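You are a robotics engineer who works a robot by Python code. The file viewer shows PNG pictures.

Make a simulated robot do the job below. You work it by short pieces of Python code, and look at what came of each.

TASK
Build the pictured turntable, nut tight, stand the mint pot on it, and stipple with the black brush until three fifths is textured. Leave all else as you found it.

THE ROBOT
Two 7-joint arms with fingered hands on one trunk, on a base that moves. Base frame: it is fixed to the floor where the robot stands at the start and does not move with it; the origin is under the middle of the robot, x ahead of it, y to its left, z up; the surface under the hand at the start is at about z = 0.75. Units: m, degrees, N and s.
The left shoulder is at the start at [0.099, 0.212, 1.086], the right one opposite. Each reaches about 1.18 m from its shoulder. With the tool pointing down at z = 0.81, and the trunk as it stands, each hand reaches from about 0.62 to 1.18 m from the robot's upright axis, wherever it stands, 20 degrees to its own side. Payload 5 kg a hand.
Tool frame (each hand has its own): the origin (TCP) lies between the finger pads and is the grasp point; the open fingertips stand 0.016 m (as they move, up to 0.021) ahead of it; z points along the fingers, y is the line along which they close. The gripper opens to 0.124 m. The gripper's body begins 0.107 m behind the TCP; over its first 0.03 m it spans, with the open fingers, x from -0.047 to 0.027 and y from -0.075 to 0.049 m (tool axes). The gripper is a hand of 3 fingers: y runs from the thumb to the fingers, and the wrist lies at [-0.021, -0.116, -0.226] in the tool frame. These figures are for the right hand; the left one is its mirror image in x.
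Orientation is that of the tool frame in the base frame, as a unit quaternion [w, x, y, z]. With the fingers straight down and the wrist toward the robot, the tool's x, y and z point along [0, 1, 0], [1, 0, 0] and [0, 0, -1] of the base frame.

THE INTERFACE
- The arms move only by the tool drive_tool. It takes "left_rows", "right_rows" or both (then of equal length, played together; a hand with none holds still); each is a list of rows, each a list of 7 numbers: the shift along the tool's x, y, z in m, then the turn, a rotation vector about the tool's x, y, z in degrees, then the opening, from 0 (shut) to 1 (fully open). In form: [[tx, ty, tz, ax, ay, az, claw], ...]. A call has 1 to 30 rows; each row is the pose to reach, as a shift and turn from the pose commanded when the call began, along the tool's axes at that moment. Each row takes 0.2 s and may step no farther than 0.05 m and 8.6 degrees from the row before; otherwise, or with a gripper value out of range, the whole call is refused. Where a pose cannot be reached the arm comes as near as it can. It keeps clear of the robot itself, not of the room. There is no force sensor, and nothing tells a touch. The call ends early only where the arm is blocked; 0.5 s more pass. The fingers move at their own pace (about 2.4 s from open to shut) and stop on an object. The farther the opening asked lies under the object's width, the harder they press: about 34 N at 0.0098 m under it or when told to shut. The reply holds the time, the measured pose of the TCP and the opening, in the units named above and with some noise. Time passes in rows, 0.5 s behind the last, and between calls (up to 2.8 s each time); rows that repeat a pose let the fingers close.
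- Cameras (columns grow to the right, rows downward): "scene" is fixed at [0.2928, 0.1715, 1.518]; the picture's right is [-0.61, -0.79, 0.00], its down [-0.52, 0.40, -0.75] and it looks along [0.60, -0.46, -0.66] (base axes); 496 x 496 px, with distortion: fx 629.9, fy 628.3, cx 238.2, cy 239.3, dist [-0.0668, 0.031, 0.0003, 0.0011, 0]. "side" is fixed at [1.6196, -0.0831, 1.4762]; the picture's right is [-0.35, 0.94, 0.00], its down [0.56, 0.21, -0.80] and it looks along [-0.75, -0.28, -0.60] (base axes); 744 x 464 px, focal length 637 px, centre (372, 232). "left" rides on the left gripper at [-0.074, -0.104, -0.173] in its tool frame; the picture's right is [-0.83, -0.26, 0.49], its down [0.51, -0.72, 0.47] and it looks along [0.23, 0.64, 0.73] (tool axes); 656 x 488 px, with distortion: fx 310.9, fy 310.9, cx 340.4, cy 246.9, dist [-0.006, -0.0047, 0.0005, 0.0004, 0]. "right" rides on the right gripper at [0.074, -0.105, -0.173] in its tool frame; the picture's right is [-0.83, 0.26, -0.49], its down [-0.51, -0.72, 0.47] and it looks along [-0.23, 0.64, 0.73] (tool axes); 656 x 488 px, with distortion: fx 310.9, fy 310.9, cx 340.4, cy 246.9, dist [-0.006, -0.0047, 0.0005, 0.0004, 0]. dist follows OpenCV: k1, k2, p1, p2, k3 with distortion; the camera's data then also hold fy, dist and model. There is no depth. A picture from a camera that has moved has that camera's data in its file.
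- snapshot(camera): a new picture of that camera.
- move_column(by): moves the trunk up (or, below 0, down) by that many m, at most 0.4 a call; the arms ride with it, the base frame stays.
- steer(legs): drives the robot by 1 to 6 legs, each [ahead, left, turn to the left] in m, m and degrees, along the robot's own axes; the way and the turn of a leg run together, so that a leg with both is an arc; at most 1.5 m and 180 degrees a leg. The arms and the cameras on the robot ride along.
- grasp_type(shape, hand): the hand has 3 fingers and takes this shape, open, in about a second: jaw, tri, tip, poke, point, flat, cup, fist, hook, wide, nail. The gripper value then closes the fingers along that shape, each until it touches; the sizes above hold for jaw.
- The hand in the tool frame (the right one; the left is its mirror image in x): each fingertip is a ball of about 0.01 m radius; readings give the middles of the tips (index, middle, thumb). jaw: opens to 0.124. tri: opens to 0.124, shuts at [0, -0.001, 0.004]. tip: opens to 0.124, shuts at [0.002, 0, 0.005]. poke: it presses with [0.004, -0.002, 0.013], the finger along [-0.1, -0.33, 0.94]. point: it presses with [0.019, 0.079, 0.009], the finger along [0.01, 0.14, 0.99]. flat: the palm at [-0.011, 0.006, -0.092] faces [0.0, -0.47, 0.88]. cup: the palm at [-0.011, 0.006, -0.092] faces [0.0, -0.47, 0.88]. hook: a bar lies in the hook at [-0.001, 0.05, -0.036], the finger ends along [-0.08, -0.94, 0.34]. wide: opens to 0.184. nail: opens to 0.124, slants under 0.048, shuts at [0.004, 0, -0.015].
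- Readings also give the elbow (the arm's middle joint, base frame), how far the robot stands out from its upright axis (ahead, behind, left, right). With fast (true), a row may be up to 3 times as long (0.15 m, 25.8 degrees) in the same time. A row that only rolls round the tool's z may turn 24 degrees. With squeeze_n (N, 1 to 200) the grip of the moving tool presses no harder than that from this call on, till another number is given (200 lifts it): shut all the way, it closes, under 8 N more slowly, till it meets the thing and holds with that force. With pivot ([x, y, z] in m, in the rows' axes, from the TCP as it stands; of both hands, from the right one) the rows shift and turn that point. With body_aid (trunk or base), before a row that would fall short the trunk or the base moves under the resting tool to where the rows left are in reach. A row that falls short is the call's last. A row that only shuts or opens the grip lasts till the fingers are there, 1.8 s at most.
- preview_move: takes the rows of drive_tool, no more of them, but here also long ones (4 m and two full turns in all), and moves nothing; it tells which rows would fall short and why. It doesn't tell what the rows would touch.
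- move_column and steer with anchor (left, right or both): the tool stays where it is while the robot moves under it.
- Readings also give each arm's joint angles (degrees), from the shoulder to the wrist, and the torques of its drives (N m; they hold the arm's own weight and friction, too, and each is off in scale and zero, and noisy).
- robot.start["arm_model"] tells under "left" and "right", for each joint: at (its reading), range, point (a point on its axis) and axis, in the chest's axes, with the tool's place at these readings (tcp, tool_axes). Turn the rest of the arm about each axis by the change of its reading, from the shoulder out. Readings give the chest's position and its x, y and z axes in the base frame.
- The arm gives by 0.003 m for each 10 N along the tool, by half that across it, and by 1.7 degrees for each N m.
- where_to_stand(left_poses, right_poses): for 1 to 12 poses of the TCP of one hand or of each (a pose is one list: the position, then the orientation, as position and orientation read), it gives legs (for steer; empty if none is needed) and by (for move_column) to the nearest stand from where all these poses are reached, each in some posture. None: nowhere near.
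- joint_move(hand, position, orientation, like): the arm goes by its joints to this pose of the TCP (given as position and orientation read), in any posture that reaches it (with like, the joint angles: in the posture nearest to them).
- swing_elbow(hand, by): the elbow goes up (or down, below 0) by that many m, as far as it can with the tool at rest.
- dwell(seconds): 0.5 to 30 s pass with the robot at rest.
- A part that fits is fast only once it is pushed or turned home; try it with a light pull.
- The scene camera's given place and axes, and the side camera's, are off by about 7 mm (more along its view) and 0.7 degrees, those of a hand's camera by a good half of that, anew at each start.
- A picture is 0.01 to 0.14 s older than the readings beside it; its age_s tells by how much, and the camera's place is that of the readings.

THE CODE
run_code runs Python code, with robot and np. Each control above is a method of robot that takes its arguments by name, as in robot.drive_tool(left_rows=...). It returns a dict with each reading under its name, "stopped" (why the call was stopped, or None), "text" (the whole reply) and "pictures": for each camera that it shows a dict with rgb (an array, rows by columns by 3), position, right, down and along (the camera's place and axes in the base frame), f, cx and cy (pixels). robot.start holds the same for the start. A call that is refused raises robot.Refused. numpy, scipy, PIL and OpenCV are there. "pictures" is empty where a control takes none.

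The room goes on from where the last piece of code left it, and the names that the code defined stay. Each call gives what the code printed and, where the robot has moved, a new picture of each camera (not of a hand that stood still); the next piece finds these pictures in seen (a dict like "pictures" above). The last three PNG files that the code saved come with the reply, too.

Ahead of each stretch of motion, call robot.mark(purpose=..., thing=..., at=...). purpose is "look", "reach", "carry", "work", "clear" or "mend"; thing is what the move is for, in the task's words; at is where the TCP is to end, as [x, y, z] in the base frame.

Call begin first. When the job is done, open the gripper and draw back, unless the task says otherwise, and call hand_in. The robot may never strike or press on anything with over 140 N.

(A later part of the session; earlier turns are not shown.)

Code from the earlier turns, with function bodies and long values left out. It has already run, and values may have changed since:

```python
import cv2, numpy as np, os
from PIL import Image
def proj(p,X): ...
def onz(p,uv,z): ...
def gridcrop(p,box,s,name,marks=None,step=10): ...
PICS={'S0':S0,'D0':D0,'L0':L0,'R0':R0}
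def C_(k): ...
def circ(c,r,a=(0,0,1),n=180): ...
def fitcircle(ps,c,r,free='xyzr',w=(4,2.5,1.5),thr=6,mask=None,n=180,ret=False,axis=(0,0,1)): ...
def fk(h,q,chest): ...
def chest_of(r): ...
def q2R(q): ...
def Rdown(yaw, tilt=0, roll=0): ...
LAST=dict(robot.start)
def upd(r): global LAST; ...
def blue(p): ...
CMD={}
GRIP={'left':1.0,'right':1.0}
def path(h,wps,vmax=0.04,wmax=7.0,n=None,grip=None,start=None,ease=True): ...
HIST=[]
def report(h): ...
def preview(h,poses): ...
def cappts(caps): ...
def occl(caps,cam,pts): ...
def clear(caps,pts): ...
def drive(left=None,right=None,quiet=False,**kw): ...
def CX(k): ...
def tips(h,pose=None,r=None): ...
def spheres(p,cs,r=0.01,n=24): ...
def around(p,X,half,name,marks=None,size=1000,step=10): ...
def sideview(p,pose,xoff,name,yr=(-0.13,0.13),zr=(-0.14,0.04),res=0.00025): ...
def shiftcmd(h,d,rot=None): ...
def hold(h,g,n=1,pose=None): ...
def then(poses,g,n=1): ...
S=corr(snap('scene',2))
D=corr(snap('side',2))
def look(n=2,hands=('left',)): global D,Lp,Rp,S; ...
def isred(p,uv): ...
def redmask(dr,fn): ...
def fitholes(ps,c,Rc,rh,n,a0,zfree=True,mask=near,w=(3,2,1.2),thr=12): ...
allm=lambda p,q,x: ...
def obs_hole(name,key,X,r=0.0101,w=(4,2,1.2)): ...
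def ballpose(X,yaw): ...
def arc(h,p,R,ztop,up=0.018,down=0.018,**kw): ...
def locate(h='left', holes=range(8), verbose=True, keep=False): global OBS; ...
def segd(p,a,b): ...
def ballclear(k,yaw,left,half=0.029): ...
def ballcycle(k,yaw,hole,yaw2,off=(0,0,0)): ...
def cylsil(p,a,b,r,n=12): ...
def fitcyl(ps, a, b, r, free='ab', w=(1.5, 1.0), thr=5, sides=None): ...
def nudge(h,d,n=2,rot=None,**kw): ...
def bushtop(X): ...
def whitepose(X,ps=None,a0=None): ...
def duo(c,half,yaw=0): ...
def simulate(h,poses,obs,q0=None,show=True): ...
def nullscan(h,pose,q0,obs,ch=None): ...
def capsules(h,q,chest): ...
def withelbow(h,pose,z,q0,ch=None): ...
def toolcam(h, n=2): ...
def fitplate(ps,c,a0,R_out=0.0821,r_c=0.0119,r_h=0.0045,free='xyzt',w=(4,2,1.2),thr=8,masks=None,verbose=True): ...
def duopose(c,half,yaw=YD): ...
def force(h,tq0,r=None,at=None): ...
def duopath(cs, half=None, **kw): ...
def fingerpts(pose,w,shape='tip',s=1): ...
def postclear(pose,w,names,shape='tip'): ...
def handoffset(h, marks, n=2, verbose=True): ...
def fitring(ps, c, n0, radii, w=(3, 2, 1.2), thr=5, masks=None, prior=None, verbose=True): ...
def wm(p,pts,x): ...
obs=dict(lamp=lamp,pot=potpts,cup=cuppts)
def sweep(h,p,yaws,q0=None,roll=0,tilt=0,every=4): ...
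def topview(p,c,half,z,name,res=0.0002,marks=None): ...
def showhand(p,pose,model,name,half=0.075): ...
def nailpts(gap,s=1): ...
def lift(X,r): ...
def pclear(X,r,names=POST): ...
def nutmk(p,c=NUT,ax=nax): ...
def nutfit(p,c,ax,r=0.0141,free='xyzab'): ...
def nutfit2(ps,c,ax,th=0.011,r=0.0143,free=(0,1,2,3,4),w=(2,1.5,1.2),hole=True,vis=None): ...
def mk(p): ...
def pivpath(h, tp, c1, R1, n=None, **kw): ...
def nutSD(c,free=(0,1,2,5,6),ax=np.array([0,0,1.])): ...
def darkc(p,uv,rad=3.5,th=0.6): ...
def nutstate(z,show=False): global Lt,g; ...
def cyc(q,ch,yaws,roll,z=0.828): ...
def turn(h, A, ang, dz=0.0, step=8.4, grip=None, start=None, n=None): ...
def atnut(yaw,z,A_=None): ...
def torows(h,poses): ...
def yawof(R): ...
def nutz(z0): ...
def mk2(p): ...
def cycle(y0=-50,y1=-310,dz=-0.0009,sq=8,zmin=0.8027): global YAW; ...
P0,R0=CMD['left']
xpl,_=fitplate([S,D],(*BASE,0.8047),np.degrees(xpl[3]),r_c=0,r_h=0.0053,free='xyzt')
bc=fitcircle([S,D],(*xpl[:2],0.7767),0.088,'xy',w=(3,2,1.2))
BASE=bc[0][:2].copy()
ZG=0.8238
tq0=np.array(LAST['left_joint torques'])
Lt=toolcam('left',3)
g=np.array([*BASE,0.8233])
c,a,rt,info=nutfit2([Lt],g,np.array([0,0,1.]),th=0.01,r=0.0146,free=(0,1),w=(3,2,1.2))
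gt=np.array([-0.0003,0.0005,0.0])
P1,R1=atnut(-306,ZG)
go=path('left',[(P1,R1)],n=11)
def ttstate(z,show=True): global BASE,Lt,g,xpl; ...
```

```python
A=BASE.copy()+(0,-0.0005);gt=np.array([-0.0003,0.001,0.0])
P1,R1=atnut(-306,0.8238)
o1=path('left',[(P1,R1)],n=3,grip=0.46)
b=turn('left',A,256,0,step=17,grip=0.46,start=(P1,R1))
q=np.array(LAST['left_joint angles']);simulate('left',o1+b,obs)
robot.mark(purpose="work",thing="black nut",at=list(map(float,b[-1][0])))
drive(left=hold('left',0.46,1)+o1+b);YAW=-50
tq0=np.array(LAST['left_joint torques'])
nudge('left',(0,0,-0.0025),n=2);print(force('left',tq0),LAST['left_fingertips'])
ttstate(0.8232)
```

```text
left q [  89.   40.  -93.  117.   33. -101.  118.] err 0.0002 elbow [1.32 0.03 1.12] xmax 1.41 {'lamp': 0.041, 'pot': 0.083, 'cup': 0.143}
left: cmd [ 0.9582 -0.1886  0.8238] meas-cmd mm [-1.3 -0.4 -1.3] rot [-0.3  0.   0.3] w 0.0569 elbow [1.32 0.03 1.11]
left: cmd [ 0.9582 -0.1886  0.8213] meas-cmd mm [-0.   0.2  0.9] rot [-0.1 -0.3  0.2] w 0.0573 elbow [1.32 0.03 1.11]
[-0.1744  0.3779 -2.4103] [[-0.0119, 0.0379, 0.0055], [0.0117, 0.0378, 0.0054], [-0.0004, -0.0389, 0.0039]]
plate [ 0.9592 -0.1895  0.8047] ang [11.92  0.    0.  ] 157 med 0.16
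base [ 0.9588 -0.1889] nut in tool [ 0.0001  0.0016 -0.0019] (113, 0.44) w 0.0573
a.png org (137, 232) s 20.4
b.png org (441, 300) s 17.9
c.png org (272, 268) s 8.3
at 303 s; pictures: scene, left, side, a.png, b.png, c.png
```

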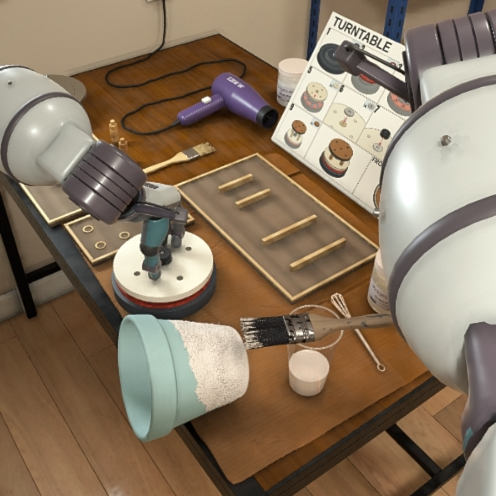

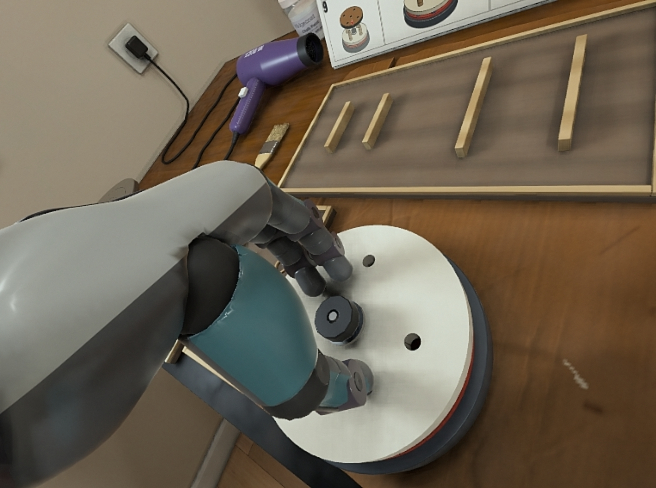

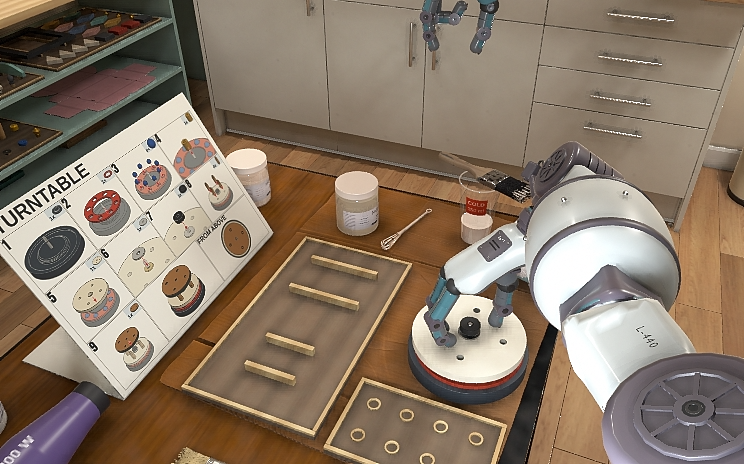

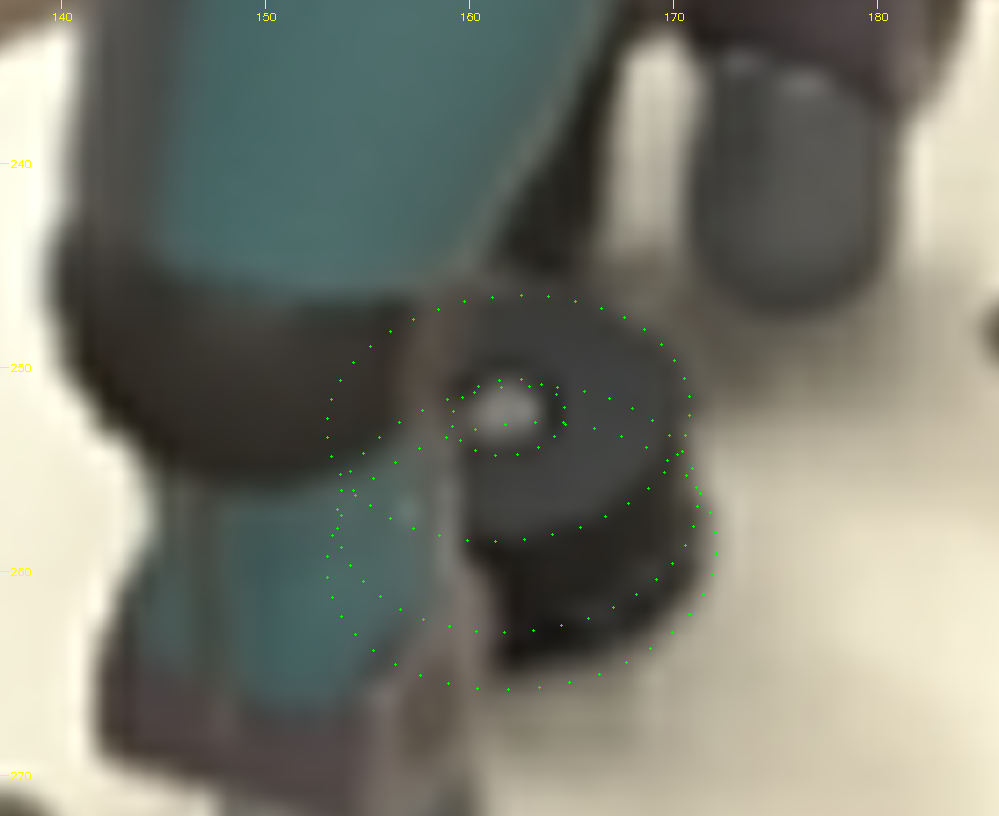

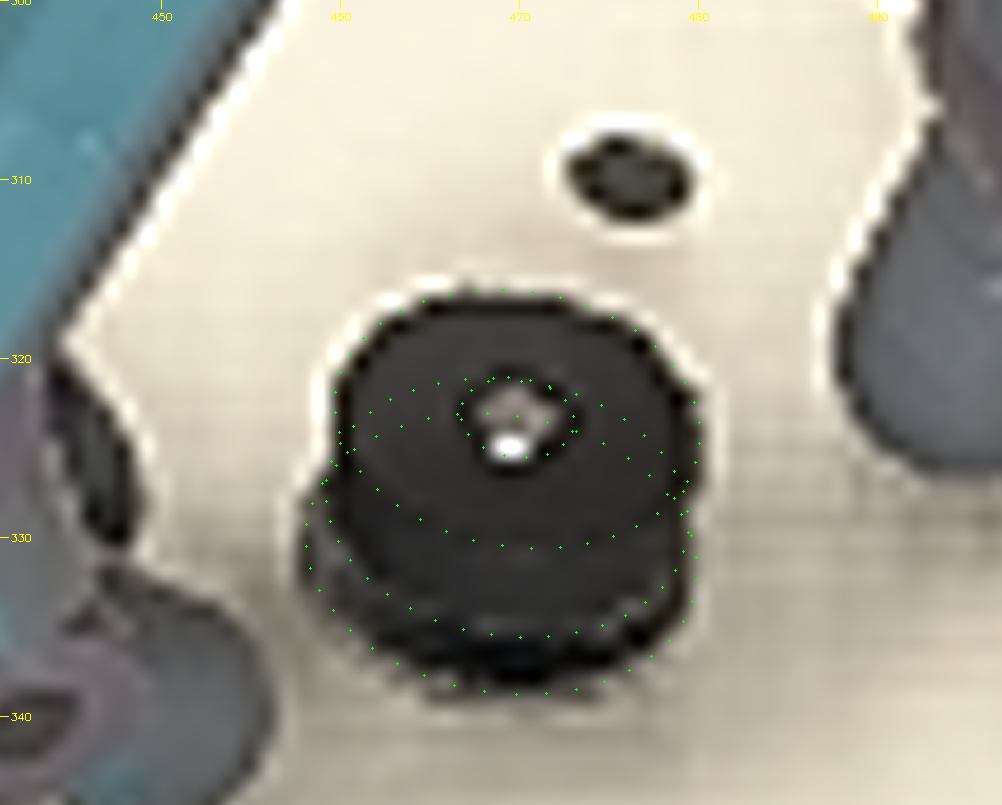

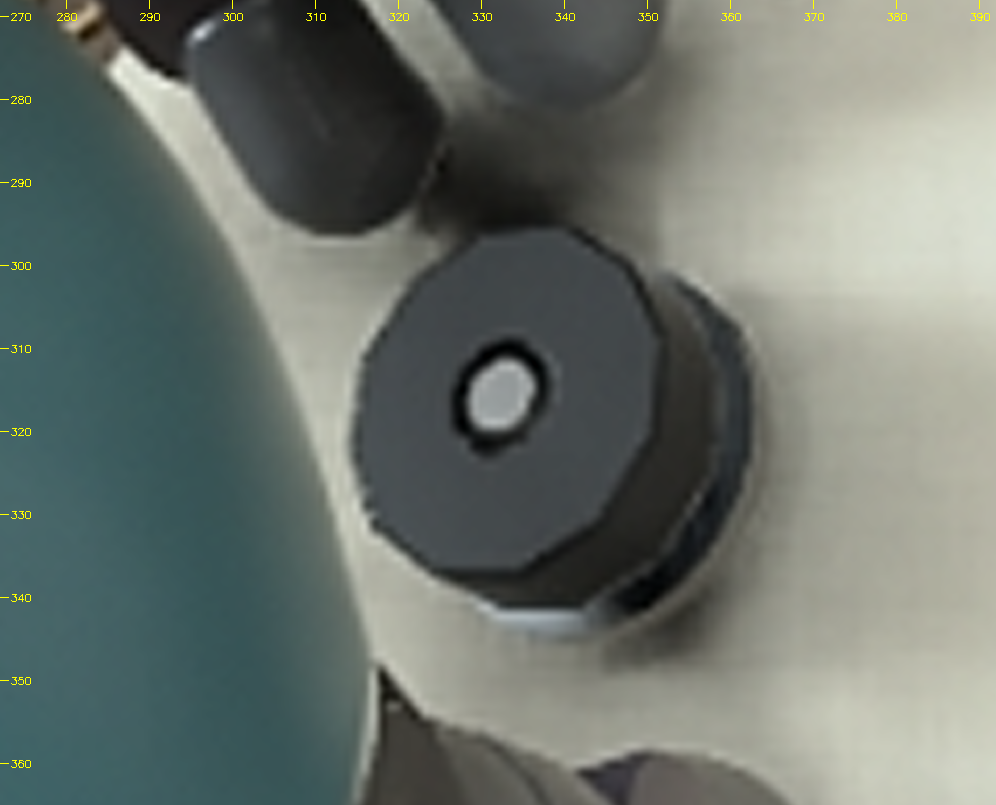

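```python
s=hold('left',0.0,1)+turn('left',A,-250,-0.0005,step=12,grip=0.0);simulate('left',s,obs)
drive(left=s,squeeze_n=10);YAW=-300;print(LAST['left_fingertips'])
ttstate(0.8223)
```

```text
left q [ 108.   26. -112.   86.  106.  -98. -151.] err 0.0001 elbow [ 1.22 -0.06  1.23] xmax 1.41 {'lamp': 0.042, 'pot': 0.083, 'cup': 0.142}
left: cmd [ 0.9579 -0.1903  0.8208] meas-cmd mm [ 0.6 -2.2  3.8] rot [-0.2  0.3  0.3] w 0.0156 elbow [ 1.22 -0.06  1.23]
[[-0.0125, 0.0144, 0.004], [0.0129, 0.0204, 0.0037], [-0.0031, -0.0153, 0.0036]]
plate [ 0.9542 -0.186   0.8047] ang [4.14 0.   0.  ] 129 med 0.26
base [ 0.9535 -0.1858] nut in tool [-0.0014  0.0011 -0.0015] (40, 0.42) w 0.0156
a.png org (137, 235) s 20.3
b.png org (445, 299) s 18.0
c.png org (265, 272) s 8.4
at 310 s; pictures: scene, left, side, a.png, b.png, c.png
```

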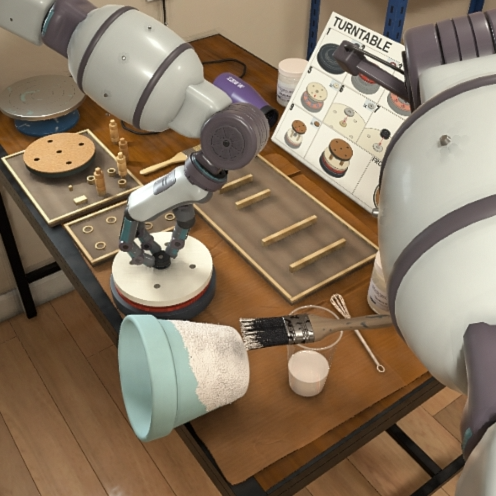

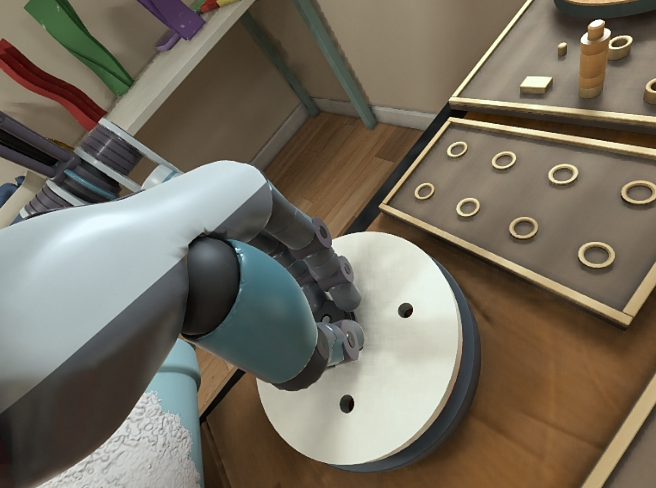

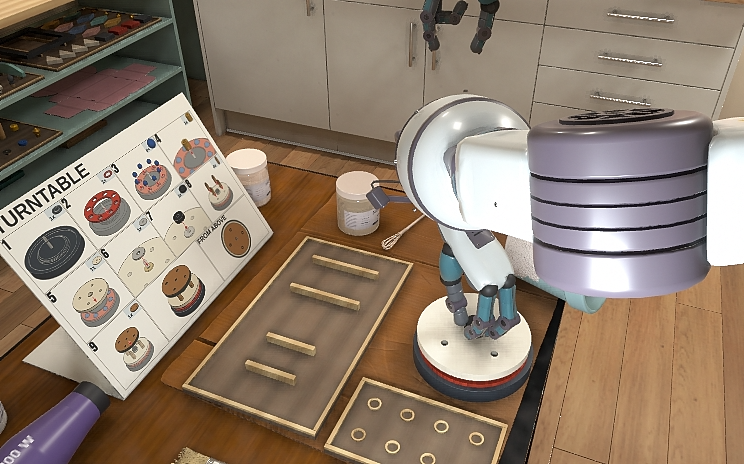

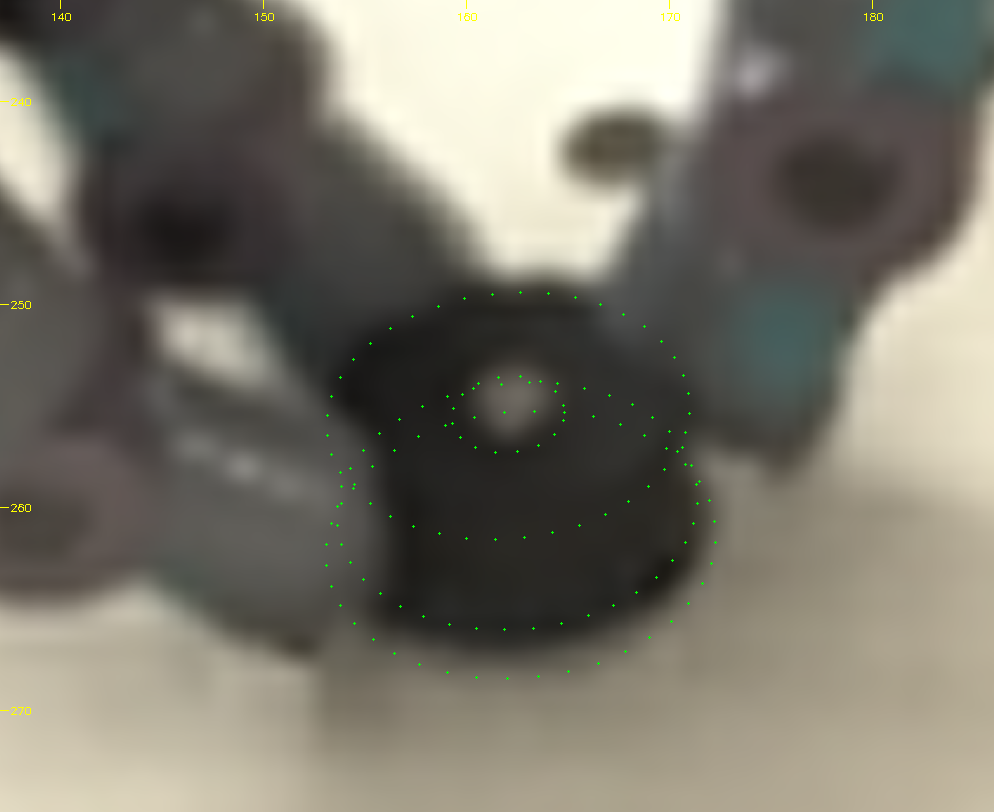

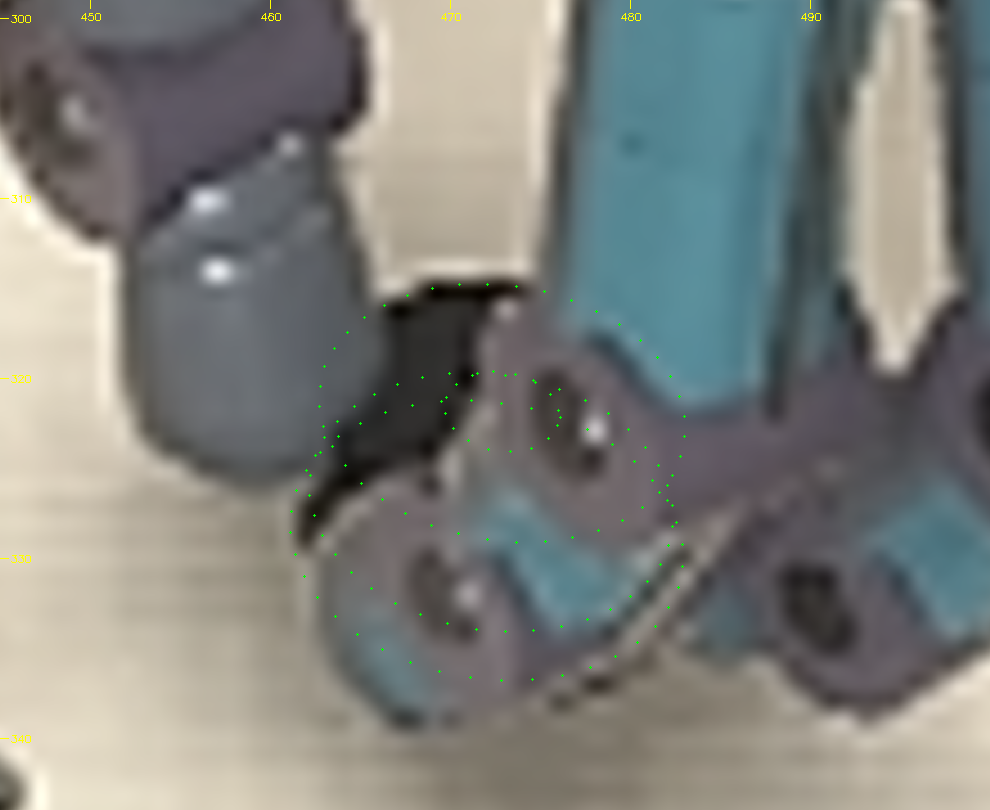

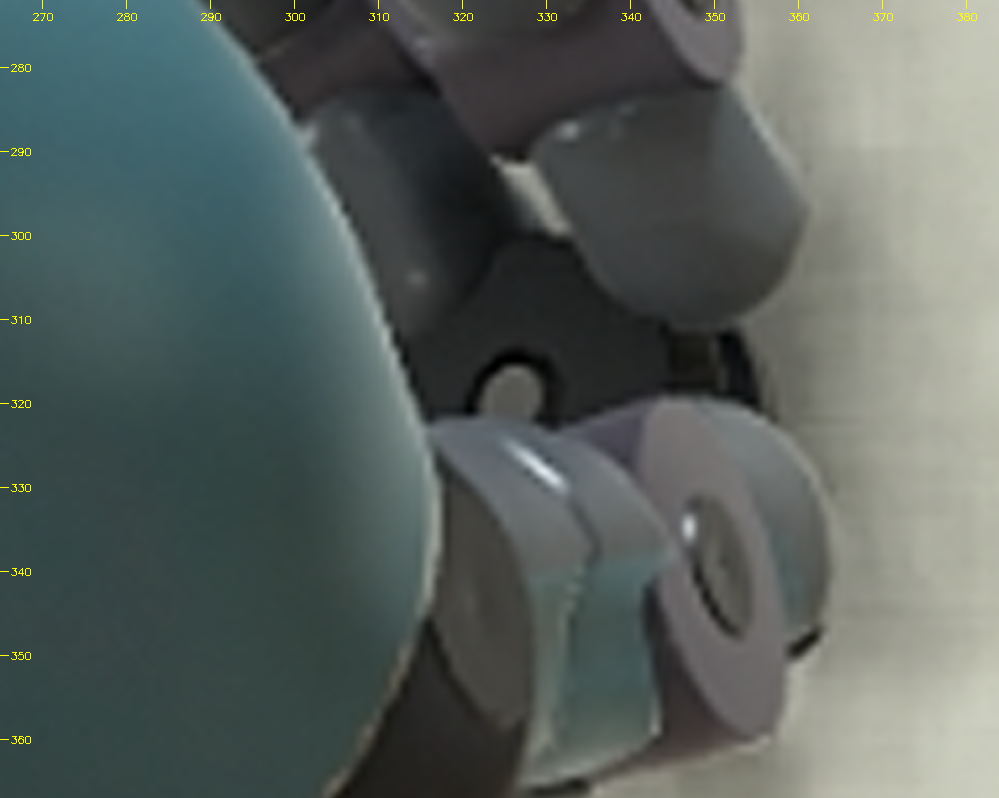

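```python
Pm=np.array(LAST['left_position']);Rm=q2R(LAST['left_orientation']);T=Pm+np.array(LAST['left_fingertips'])@Rm.T;print(T,np.hypot(*(T[:,:2]-BASE).T))
def sph(p,C,rs):
    o=[]
    for c,r in zip(C,rs):
        v=c-p['position'];o.append(proj(p,circ(c,r,v/np.linalg.norm(v),n=40)))
    return np.vstack(o)
around(S,g,0.04,'a.png',sph(S,T,(0.0095,0.0095,0.011)))
print(LAST['left_joint torques'],LAST['left_joint angles'])
for h,c,r in HIST[-14:]: print(np.round(c[0],4),round(yawof(c[1])),r['left_width'],r['left_joint torques'],((np.array(r['left_position'])-c[0])*1e3).round(1))
old=PICS['nutD2'];a=old['rgb'].astype(np.float32).mean(2);b_=D['rgb'].astype(np.float32).mean(2)
for nm,(x0,y0,x1,y1) in dict(jar=(330,175,372,240),jar2=(225,145,275,205),leaf=(60,130,200,330),tray=(190,330,340,440),balltray=(330,385,480,460),dryer=(0,380,110,460),cab=(560,0,700,90),shelf=(0,0,150,100)).items():
    print(nm,np.round(cv2.phaseCorrelate(a[y0:y1,x0:x1].copy(),b_[y0:y1,x0:x1].copy(),cv2.createHanningWindow((x1-x0,y1-y0),cv2.CV_32F))[0],2))
Image.fromarray(np.clip(128+2*(b_-a),0,255).astype(np.uint8)).save('b.png')
old=PICS['nutS1'];a=old['rgb'].astype(np.float32).mean(2);b_=S['rgb'].astype(np.float32).mean(2)
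Image.fromarray(np.clip(128+2*(b_-a),0,255).astype(np.uint8)).resize((992,992)).save('c.png')
```

```text
[[ 0.9765 -0.1862  0.8205]
 [ 0.9574 -0.1684  0.8208]
 [ 0.9536 -0.2073  0.8211]] [0.023  0.0178 0.0216]
a.png org (137, 235) s 20.3
[34.44, -3.58, 14.75, 3.5, 1.43, -0.34, -0.53] [108.6, 25.9, -111.9, 86.3, 105.9, -97.7, -150.6]
[ 0.9535 -0.1936  0.8043] 50 0.0238 [39.44, -1.65, 16.65, 1.72, -0.09, -1.04, -0.31] [-1.7 -0.4 -0.9]
[ 0.9597 -0.1936  0.8043] -50 0.0446 [29.82, 1.92, 17.41, 7.68, -1.06, -0.73, -0.35] [ 0.3 -0.1  0.5]
[ 0.9535 -0.1936  0.8034] 50 0.0236 [38.89, -0.82, 17.3, 2.29, 0.62, -1.04, -0.37] [-0.1 -0.2  0.4]
[ 0.9597 -0.1936  0.8034] -50 0.0442 [31.01, 2.37, 17.06, 7.56, -1.03, -0.72, -0.48] [-0.8 -1.  -0.1]
[ 0.9535 -0.1936  0.8027] 50 0.0146 [34.93, -3.77, 15.23, 4.68, 1.9, -1.43, -0.57] [-1.2 -1.2  1.7]
[ 0.9597 -0.1936  0.8027] -50 0.0448 [31.14, 3.17, 16.7, 8.29, -1.28, -0.63, -0.47] [-1.1  0.2  0. ]
[ 0.9535 -0.1936  0.8027] 50 0.0 [39.47, -2.41, 16.22, 2.41, 0.32, -1.42, -0.42] [-0.6  1.6  0. ]
[ 0.9581 -0.1508  0.853 ] 90 0.0 [36.74, -1.23, 18.04, 3.33, 1.02, -1.08, -0.37] [-0.5 -0.4 -0.2]
[ 0.9592 -0.1508  0.8238] 90 0.0524 [38.07, 0.27, 17.25, 3.51, 0.93, -1.03, -0.37] [-1.4  0.6  0.8]
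[ 0.9592 -0.1508  0.8238] 90 0.021 [38.29, -0.79, 18.27, 2.43, 0.69, -0.93, -0.48] [-1.4  0.9  0.8]
[ 0.9571 -0.1967  0.8238] 54 0.0195 [40.98, 0.52, 17.07, -0.85, -1.78, 0.04, -0.4] [-0.5  1.4  1.6]
[ 0.9582 -0.1886  0.8238] -50 0.0569 [30.61, 2.58, 17.41, 7.34, -1.19, -0.71, -0.5] [-1.3 -0.4 -1.3]
[ 0.9582 -0.1886  0.8213] -50 0.0573 [29.2, 2.56, 15.95, 7.29, -0.93, -0.61, -0.46] [-0.   0.2  0.9]
[ 0.9579 -0.1903  0.8208] 60 0.0156 [34.44, -3.58, 14.75, 3.5, 1.43, -0.34, -0.53] [ 0.6 -2.2  3.8]
jar [ 1.41 -0.53]
jar2 [0.01 0.01]
leaf [-0. -0.]
tray [ 1.13 -0.56]
balltray [0.75 0.08]
dryer [-0.04  0.  ]
cab [ 0.01 -0.01]
shelf [-0.01 -0.01]
at 310 s; pictures: a.png, b.png, c.png
```

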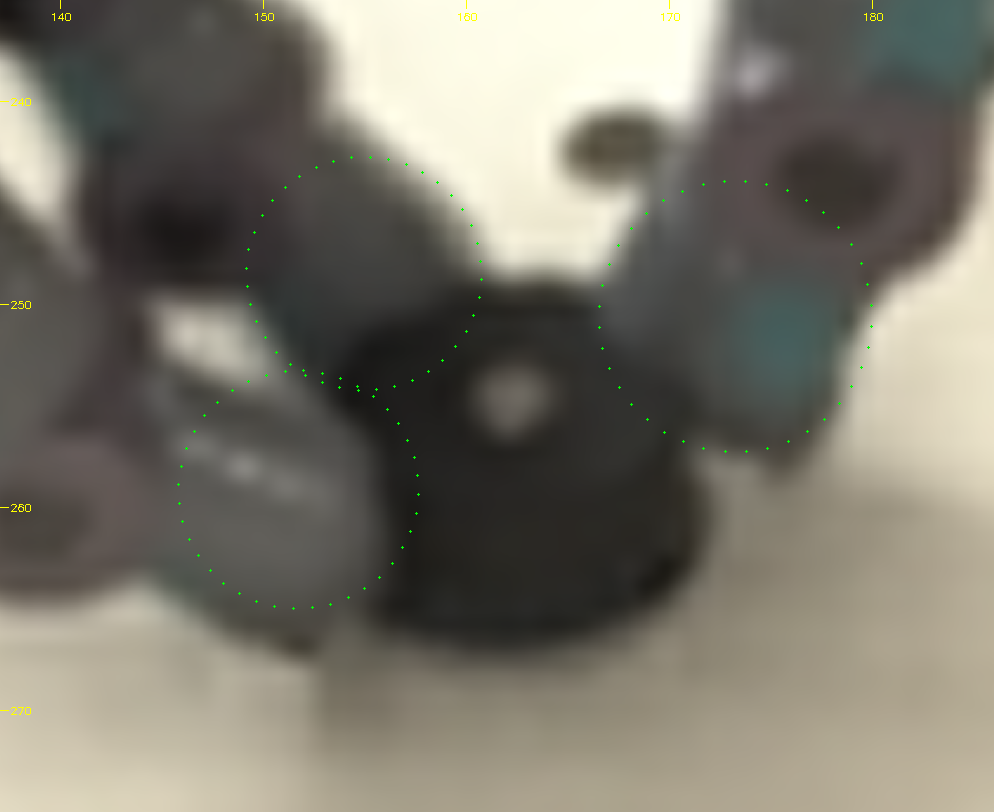

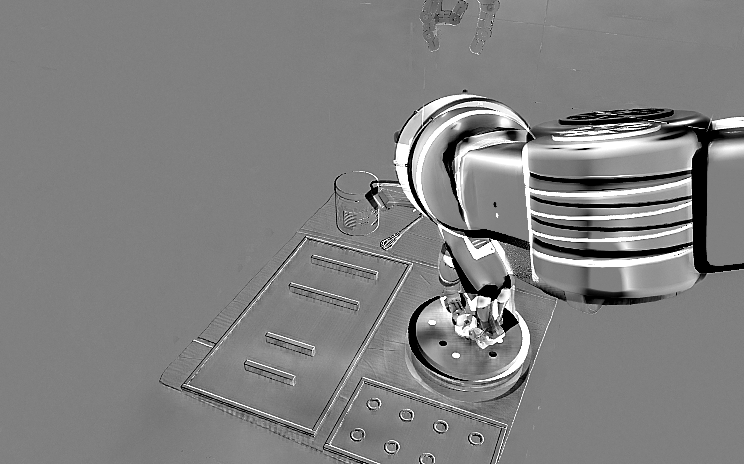

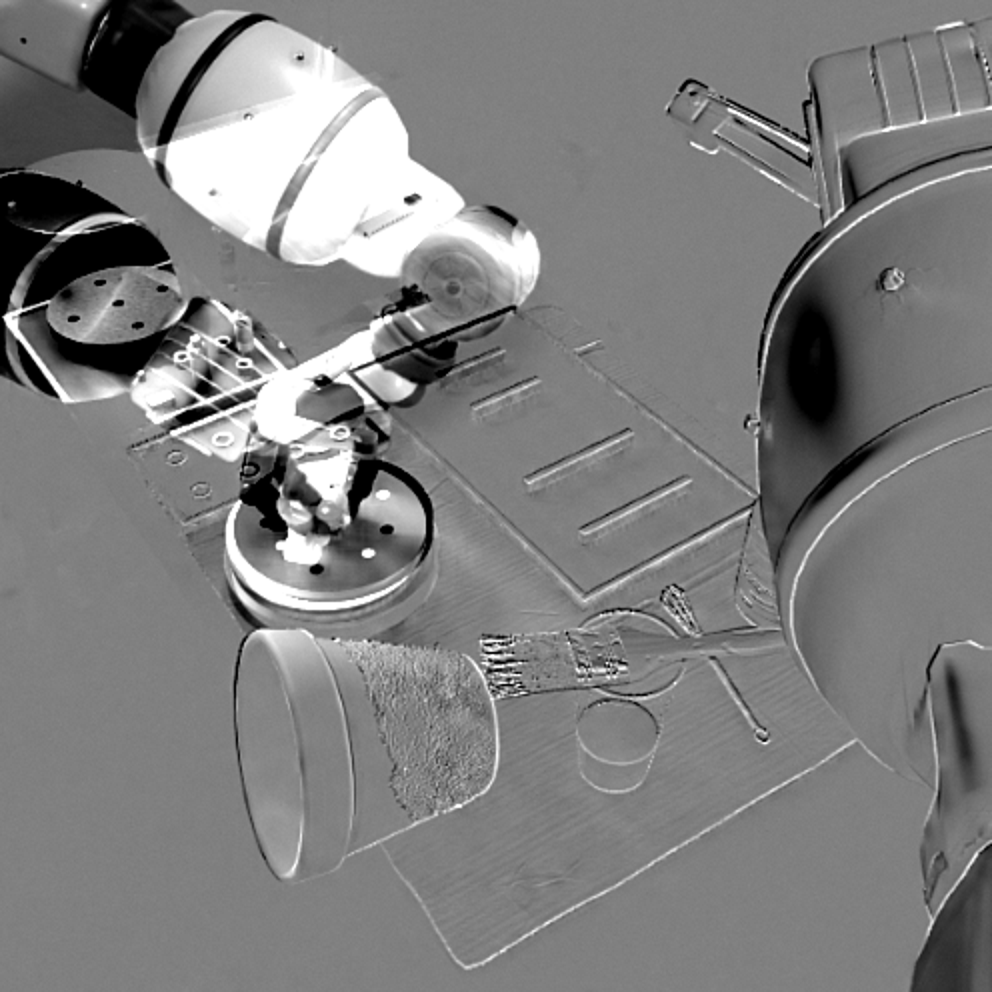

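```python
print(force('left',np.array([39.47,-2.41,16.22,2.41,0.32,-1.42,-0.42])))
robot.mark(purpose="work",thing="black nut",at=[float(BASE[0]),float(BASE[1]),0.825])
P1,R1=atnut(-300,0.826,BASE)
drive(left=hold('left',0.55,1)+path('left',[(P1,R1)],n=2,grip=0.55))
look(5,('left',));Lt=toolcam('left',4)
xpl,_=fitplate([S,D],(*BASE,0.8047),np.degrees(xpl[3]),r_c=0,r_h=0.0053,free='xyzt',w=(3,2,1.2))
bc=fitcircle([S,D],(*xpl[:2],0.7767),0.088,'xy',w=(3,2,1.2));BASE=bc[0][:2].copy();print(bc);g=np.array([*BASE,0.8228])
around(S,g-(0,0,0.008),0.03,'a.png',mk2(S));around(D,g-(0,0,0.008),0.03,'b.png',mk2(D));around(Lt,g,0.03,'c.png')
```

```text
[-2.9837  2.9528 -6.2229]
left: cmd [ 0.9527 -0.1865  0.826 ] meas-cmd mm [-0.3 -0.7 -0.1] rot [-0.2  0.2  0.2] w 0.0684 elbow [ 1.22 -0.06  1.23]
plate [ 0.9522 -0.1805  0.8049] ang [4.44 0.   0.  ] 134 med 0.21
(array([ 0.9521, -0.1817,  0.7767,  0.088 ]), (199, 0.26))
a.png org (142, 245) s 27.1
b.png org (454, 308) s 24.1
c.png org (288, 282) s 11.4
at 312 s; pictures: scene, left, side, a.png, b.png, c.png
```

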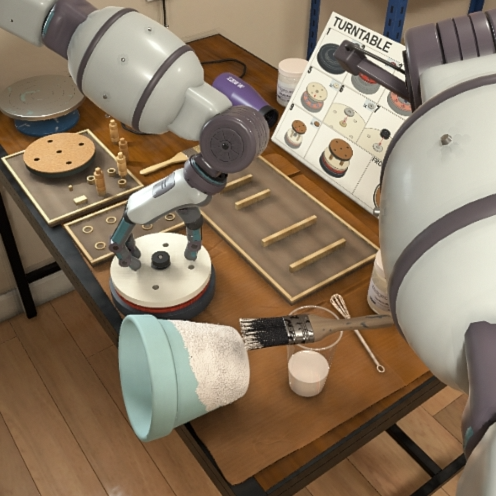

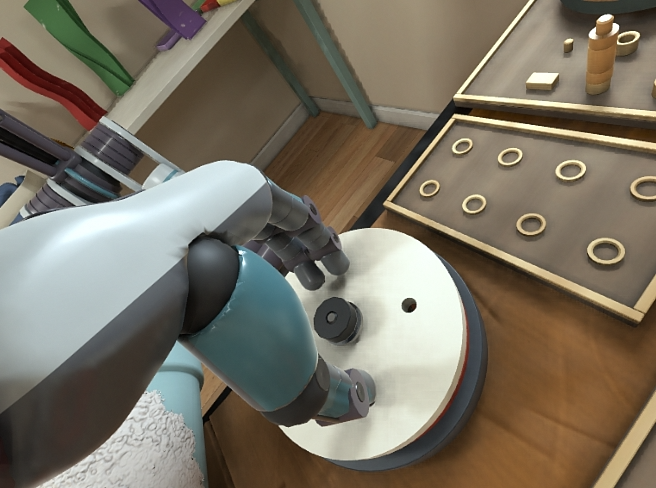

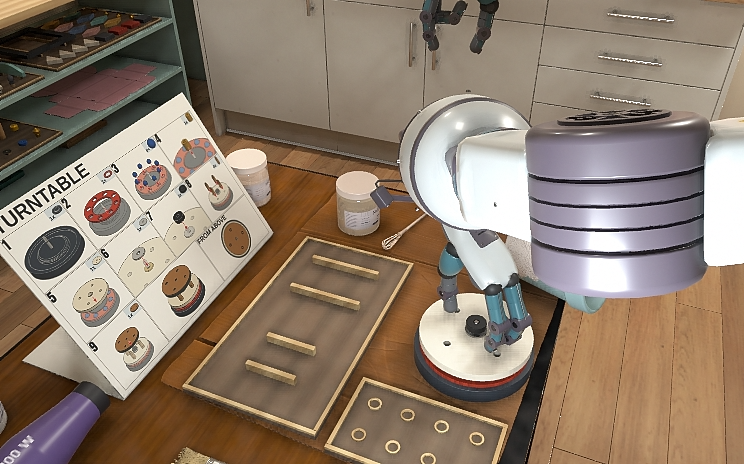

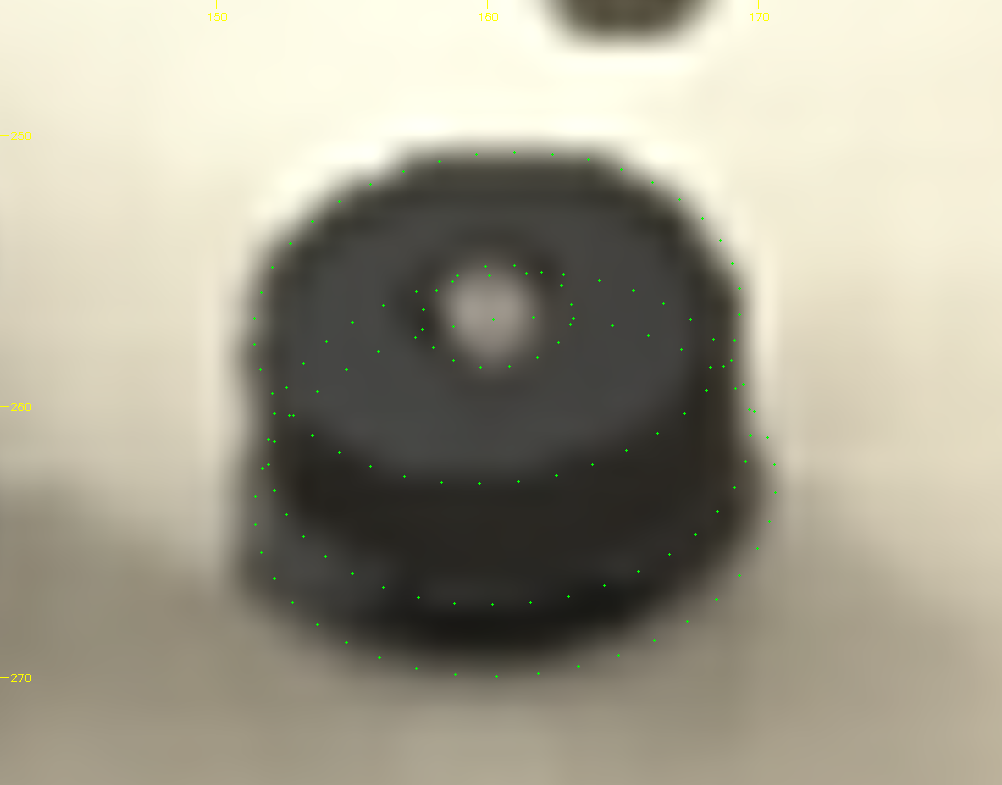

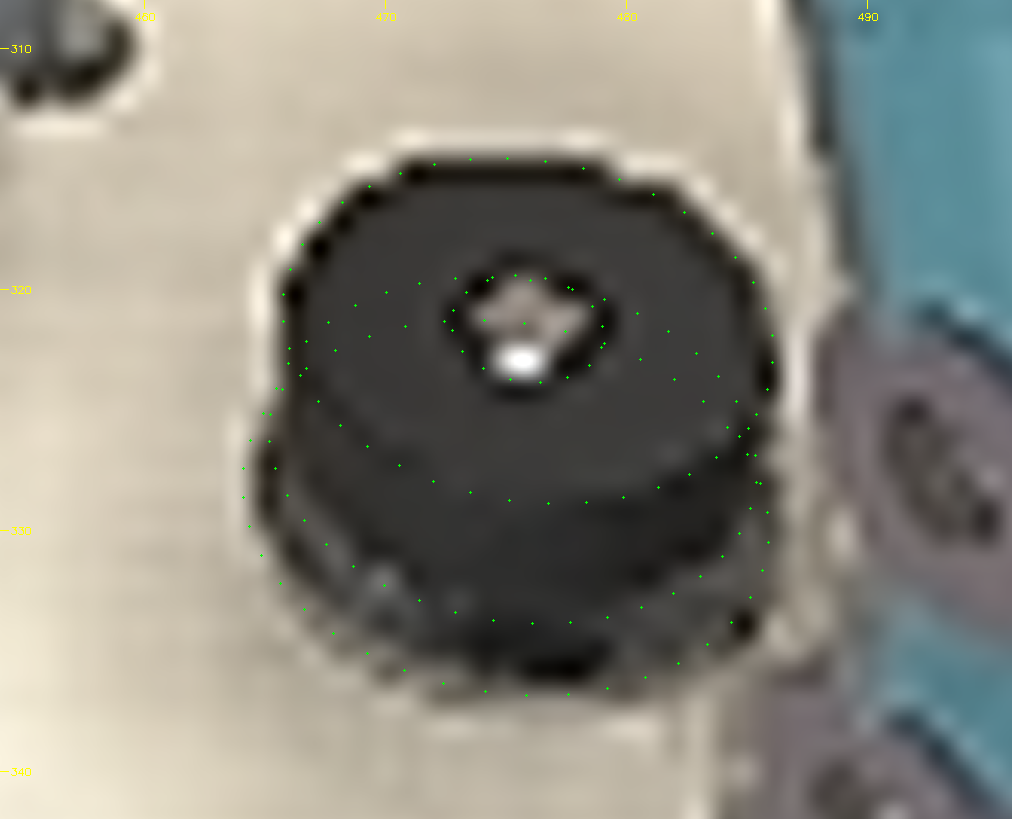

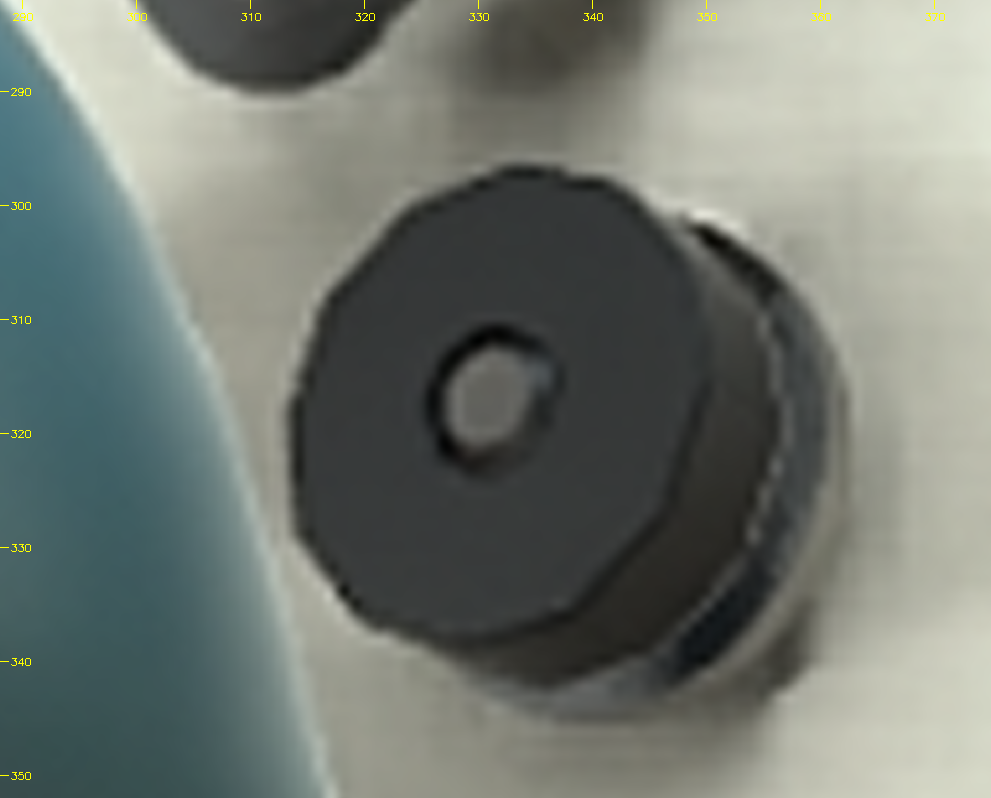

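```python
P0,R0=CMD['left']
c,a,rt,info=nutfit2([Lt],onz(Lt,np.array([331.4,317.3]),0.8228),np.array([0,0,1.]),th=0.01,r=0.0146,free=(0,1,5,6),w=(2,1.2,1.0));print(c,rt,info)
def near(p,pts,x):
    v=(p['position']-x[:3])[:2];return ((pts-x[:3])[:,:2]@v)/np.linalg.norm(v)>0.002
for z0 in(0.8095,0.808,0.812): print(fitcircle([Lt],(*c[:2],z0),0.0157,'z',w=(1.2,0.8),mask=near))
print(list(PICS))
LEAF=np.array([1.03,-0.68,0.85])
for k in PICS:
    try:
        q=C_(k);uv=proj(q,LEAF)[0];d=np.dot(LEAF-q['position'],q['along'])
        if 0<uv[0]<q['rgb'].shape[1] and 0<uv[1]<q['rgb'].shape[0] and d>0: print(k,uv.round(),round(q['f']/d))
    except Exception as e: pass
look(8,());gridcrop(D,(110,130,280,330),5.5,'a.png',step=0)
```

```text
[ 0.9518 -0.1813  0.8228] [0.0149 0.0082] (120, 0.19)
(array([ 0.9518, -0.1813,  0.8098,  0.0157]), (49, 0.18))
(array([ 0.9518, -0.1813,  0.8069,  0.0157]), (38, 0.36))
(array([ 0.9518, -0.1813,  0.8111,  0.0157]), (11, 0.18))
['S0', 'D0', 'L0', 'R0', 'L1', 'R1', 'S1', 'D1', 'L2', 'R2', 'L3', 'R3', 'L4', 'R4', 'S2', 'D2', 'L5', 'L6', 'L7', 'L8', 'nutS1', 'nutL1', 'nutS2', 'nutL2', 'nutD2', 'nutL3', 'nutD3', 'nutL4', 'nutD4', 'nutL5', 'nutD5']
S0 [349. 126.] 494
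D0 [149. 263.] 647
R0 [524. 235.] 497
R1 [451. 276.] 404
S1 [349. 126.] 494
D1 [149. 263.] 647
R2 [413. 234.] 401
L3 [397. 181.] 471
R3 [191.  76.] 476
L4 [176. 189.] 825
S2 [349. 126.] 494
D2 [149. 263.] 647
L5 [166. 137.] 682
L6 [252.  18.] 549
nutS1 [349. 122.] 493
nutS2 [349. 122.] 493
nutD2 [153. 264.] 648
nutD3 [153. 264.] 648
nutD4 [153. 264.] 648
nutD5 [153. 264.] 648
at 312 s; pictures: a.png
```

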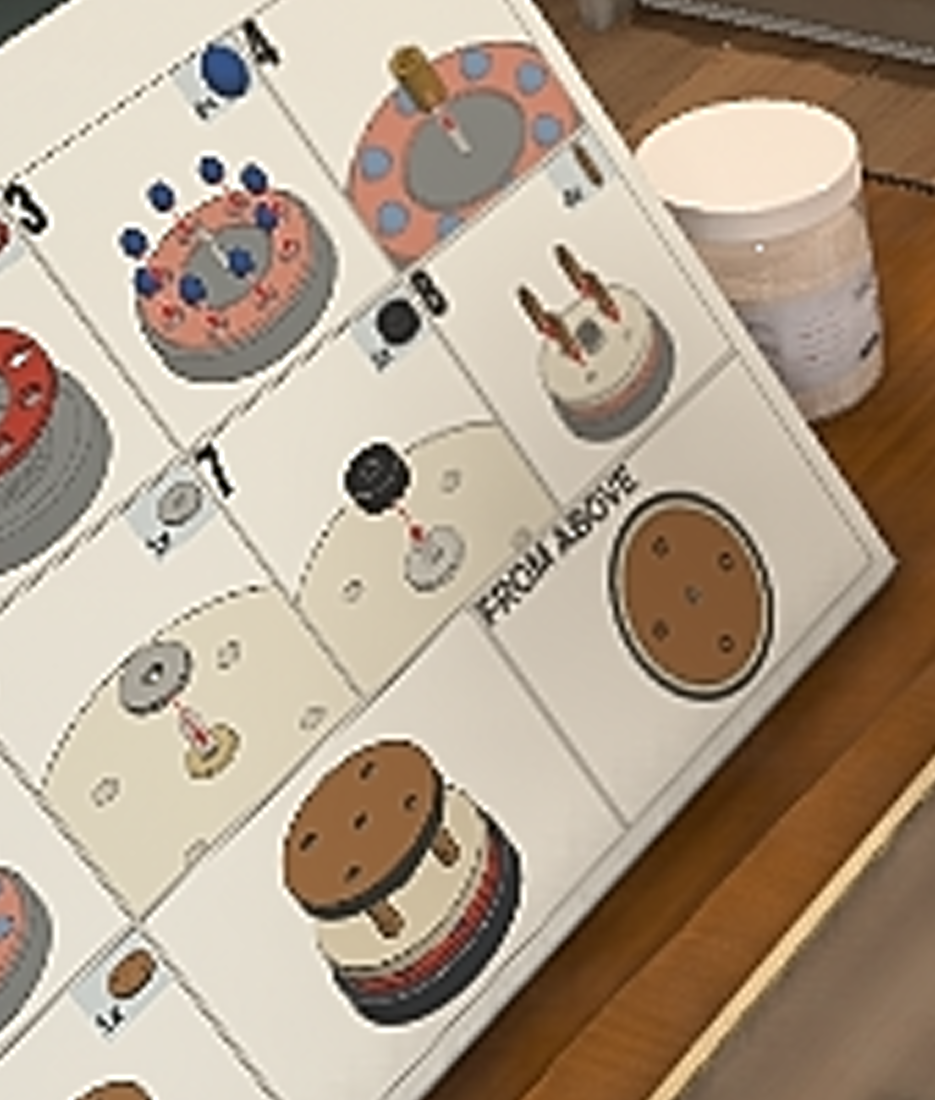

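```python
A=np.array([0.9520,-0.1815])
P1,R1=atnut(-300,0.826)
o1=path('left',[(P1,R1)],n=2,grip=0.46)
b=turn('left',A,232,0,step=16,grip=0.46,start=(P1,R1));q=simulate('left',o1+b,obs)
for dz in(0.0,-0.06,-0.1,-0.14):
    q1=withelbow('left',b[-1][:2],fk('left',q,chest_of(LAST))[2][3][2]+dz,q);print(dz,q1.round());simulate('left',turn('left',A,-212,0,step=4,start=b[-1][:2]),obs,q1)
```

```text
left q [ 93.  44. -98. 121.  30. -89. 106.] err 0.0001 elbow [1.35 0.04 1.15] xmax 1.41 {'lamp': 0.043, 'pot': 0.073, 'cup': 0.156}
0.0 [ 93.  44. -98. 121.  30. -89. 106.]
left q [ 109.   28. -112.   85.  115.  -92. -137.] err 0.0001 elbow [ 1.24 -0.05  1.23] xmax 1.41 {'lamp': 0.042, 'pot': 0.073, 'cup': 0.159}
-0.06 [ 81.  44. -85. 121.  25. -93.  99.]
left q [ 102.   30. -102.   85.  108.  -98. -134.] err 0.0001 elbow [ 1.25 -0.04  1.19] xmax 1.42 {'lamp': 0.047, 'pot': 0.073, 'cup': 0.159}
-0.1 [ 73.  43. -75. 121.  22. -95.  93.]
left q [  97.   30.  -95.   85.  104. -102. -133.] err 0.0001 elbow [ 1.25 -0.03  1.16] xmax 1.42 {'lamp': 0.068, 'pot': 0.073, 'cup': 0.159}
-0.14 [ 65.  41. -66. 121.  18. -98.  86.]
left q [  93.   30.  -88.   85.  100. -106. -132.] err 0.0001 elbow [ 1.25 -0.02  1.13] xmax 1.41 {'lamp': 0.085, 'pot': 0.073, 'cup': 0.159}
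at 312 s; pictures: none, as the robot has not moved
```

```python
drive(left=o1+b);YAW=-68
r=upd(robot.swing_elbow(hand='left',by=-0.13));print(r['left_elbow'],r['left_joint angles'],np.array(r['left_position'])-CMD['left'][0])
Lt=toolcam('left',3);P0,R0=CMD['left']
c,a,rt,info=nutfit2([Lt],np.r_[A,0.8228],np.array([0,0,1.]),th=0.009,r=0.0147,free=(0,1),w=(4,2,1.2));print(c,(c-P0)@R0,info)
tq0=np.array(LAST['left_joint torques'])
P1,R1=atnut(-68,0.8205,c[:2])
drive(left=path('left',[(P1,R1)],n=3));print(force('left',tq0),LAST['left_fingertips'])
Lt=toolcam('left',3);P0,R0=CMD['left'];around(Lt,np.r_[A,0.8228],0.04,'c.png')
look(3,());around(D,np.r_[A,0.815],0.06,'b.png')
```

```text
left: cmd [ 0.9519 -0.1805  0.826 ] meas-cmd mm [-0.6  0.3  0.1] rot [-0.2  0.3  0.3] w 0.0578 elbow [1.35 0.05 1.13]
[1.3274, 0.1191, 0.9976] [63.6, 40.2, -63.7, 120.9, 16.9, -98.2, 85.0] [-0.0007 -0.0002 -0.0001]
[ 0.9535 -0.1839  0.8228] [0.0001 0.0038 0.0032] (104, 0.21)
left: cmd [ 0.9534 -0.1829  0.8205] meas-cmd mm [-1.3  0.9  1.8] rot [-0.1 -0.   0. ] w 0.0578 elbow [1.33 0.12 1.  ]
[-0.572   0.5838 -3.3716] [[-0.0117, 0.0381, 0.0051], [0.0115, 0.0371, 0.0056], [0.0001, -0.0385, 0.0018]]
c.png org (273, 270) s 8.2
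b.png org (434, 292) s 12.0
at 319 s; pictures: scene, left, side, c.png, b.png
```

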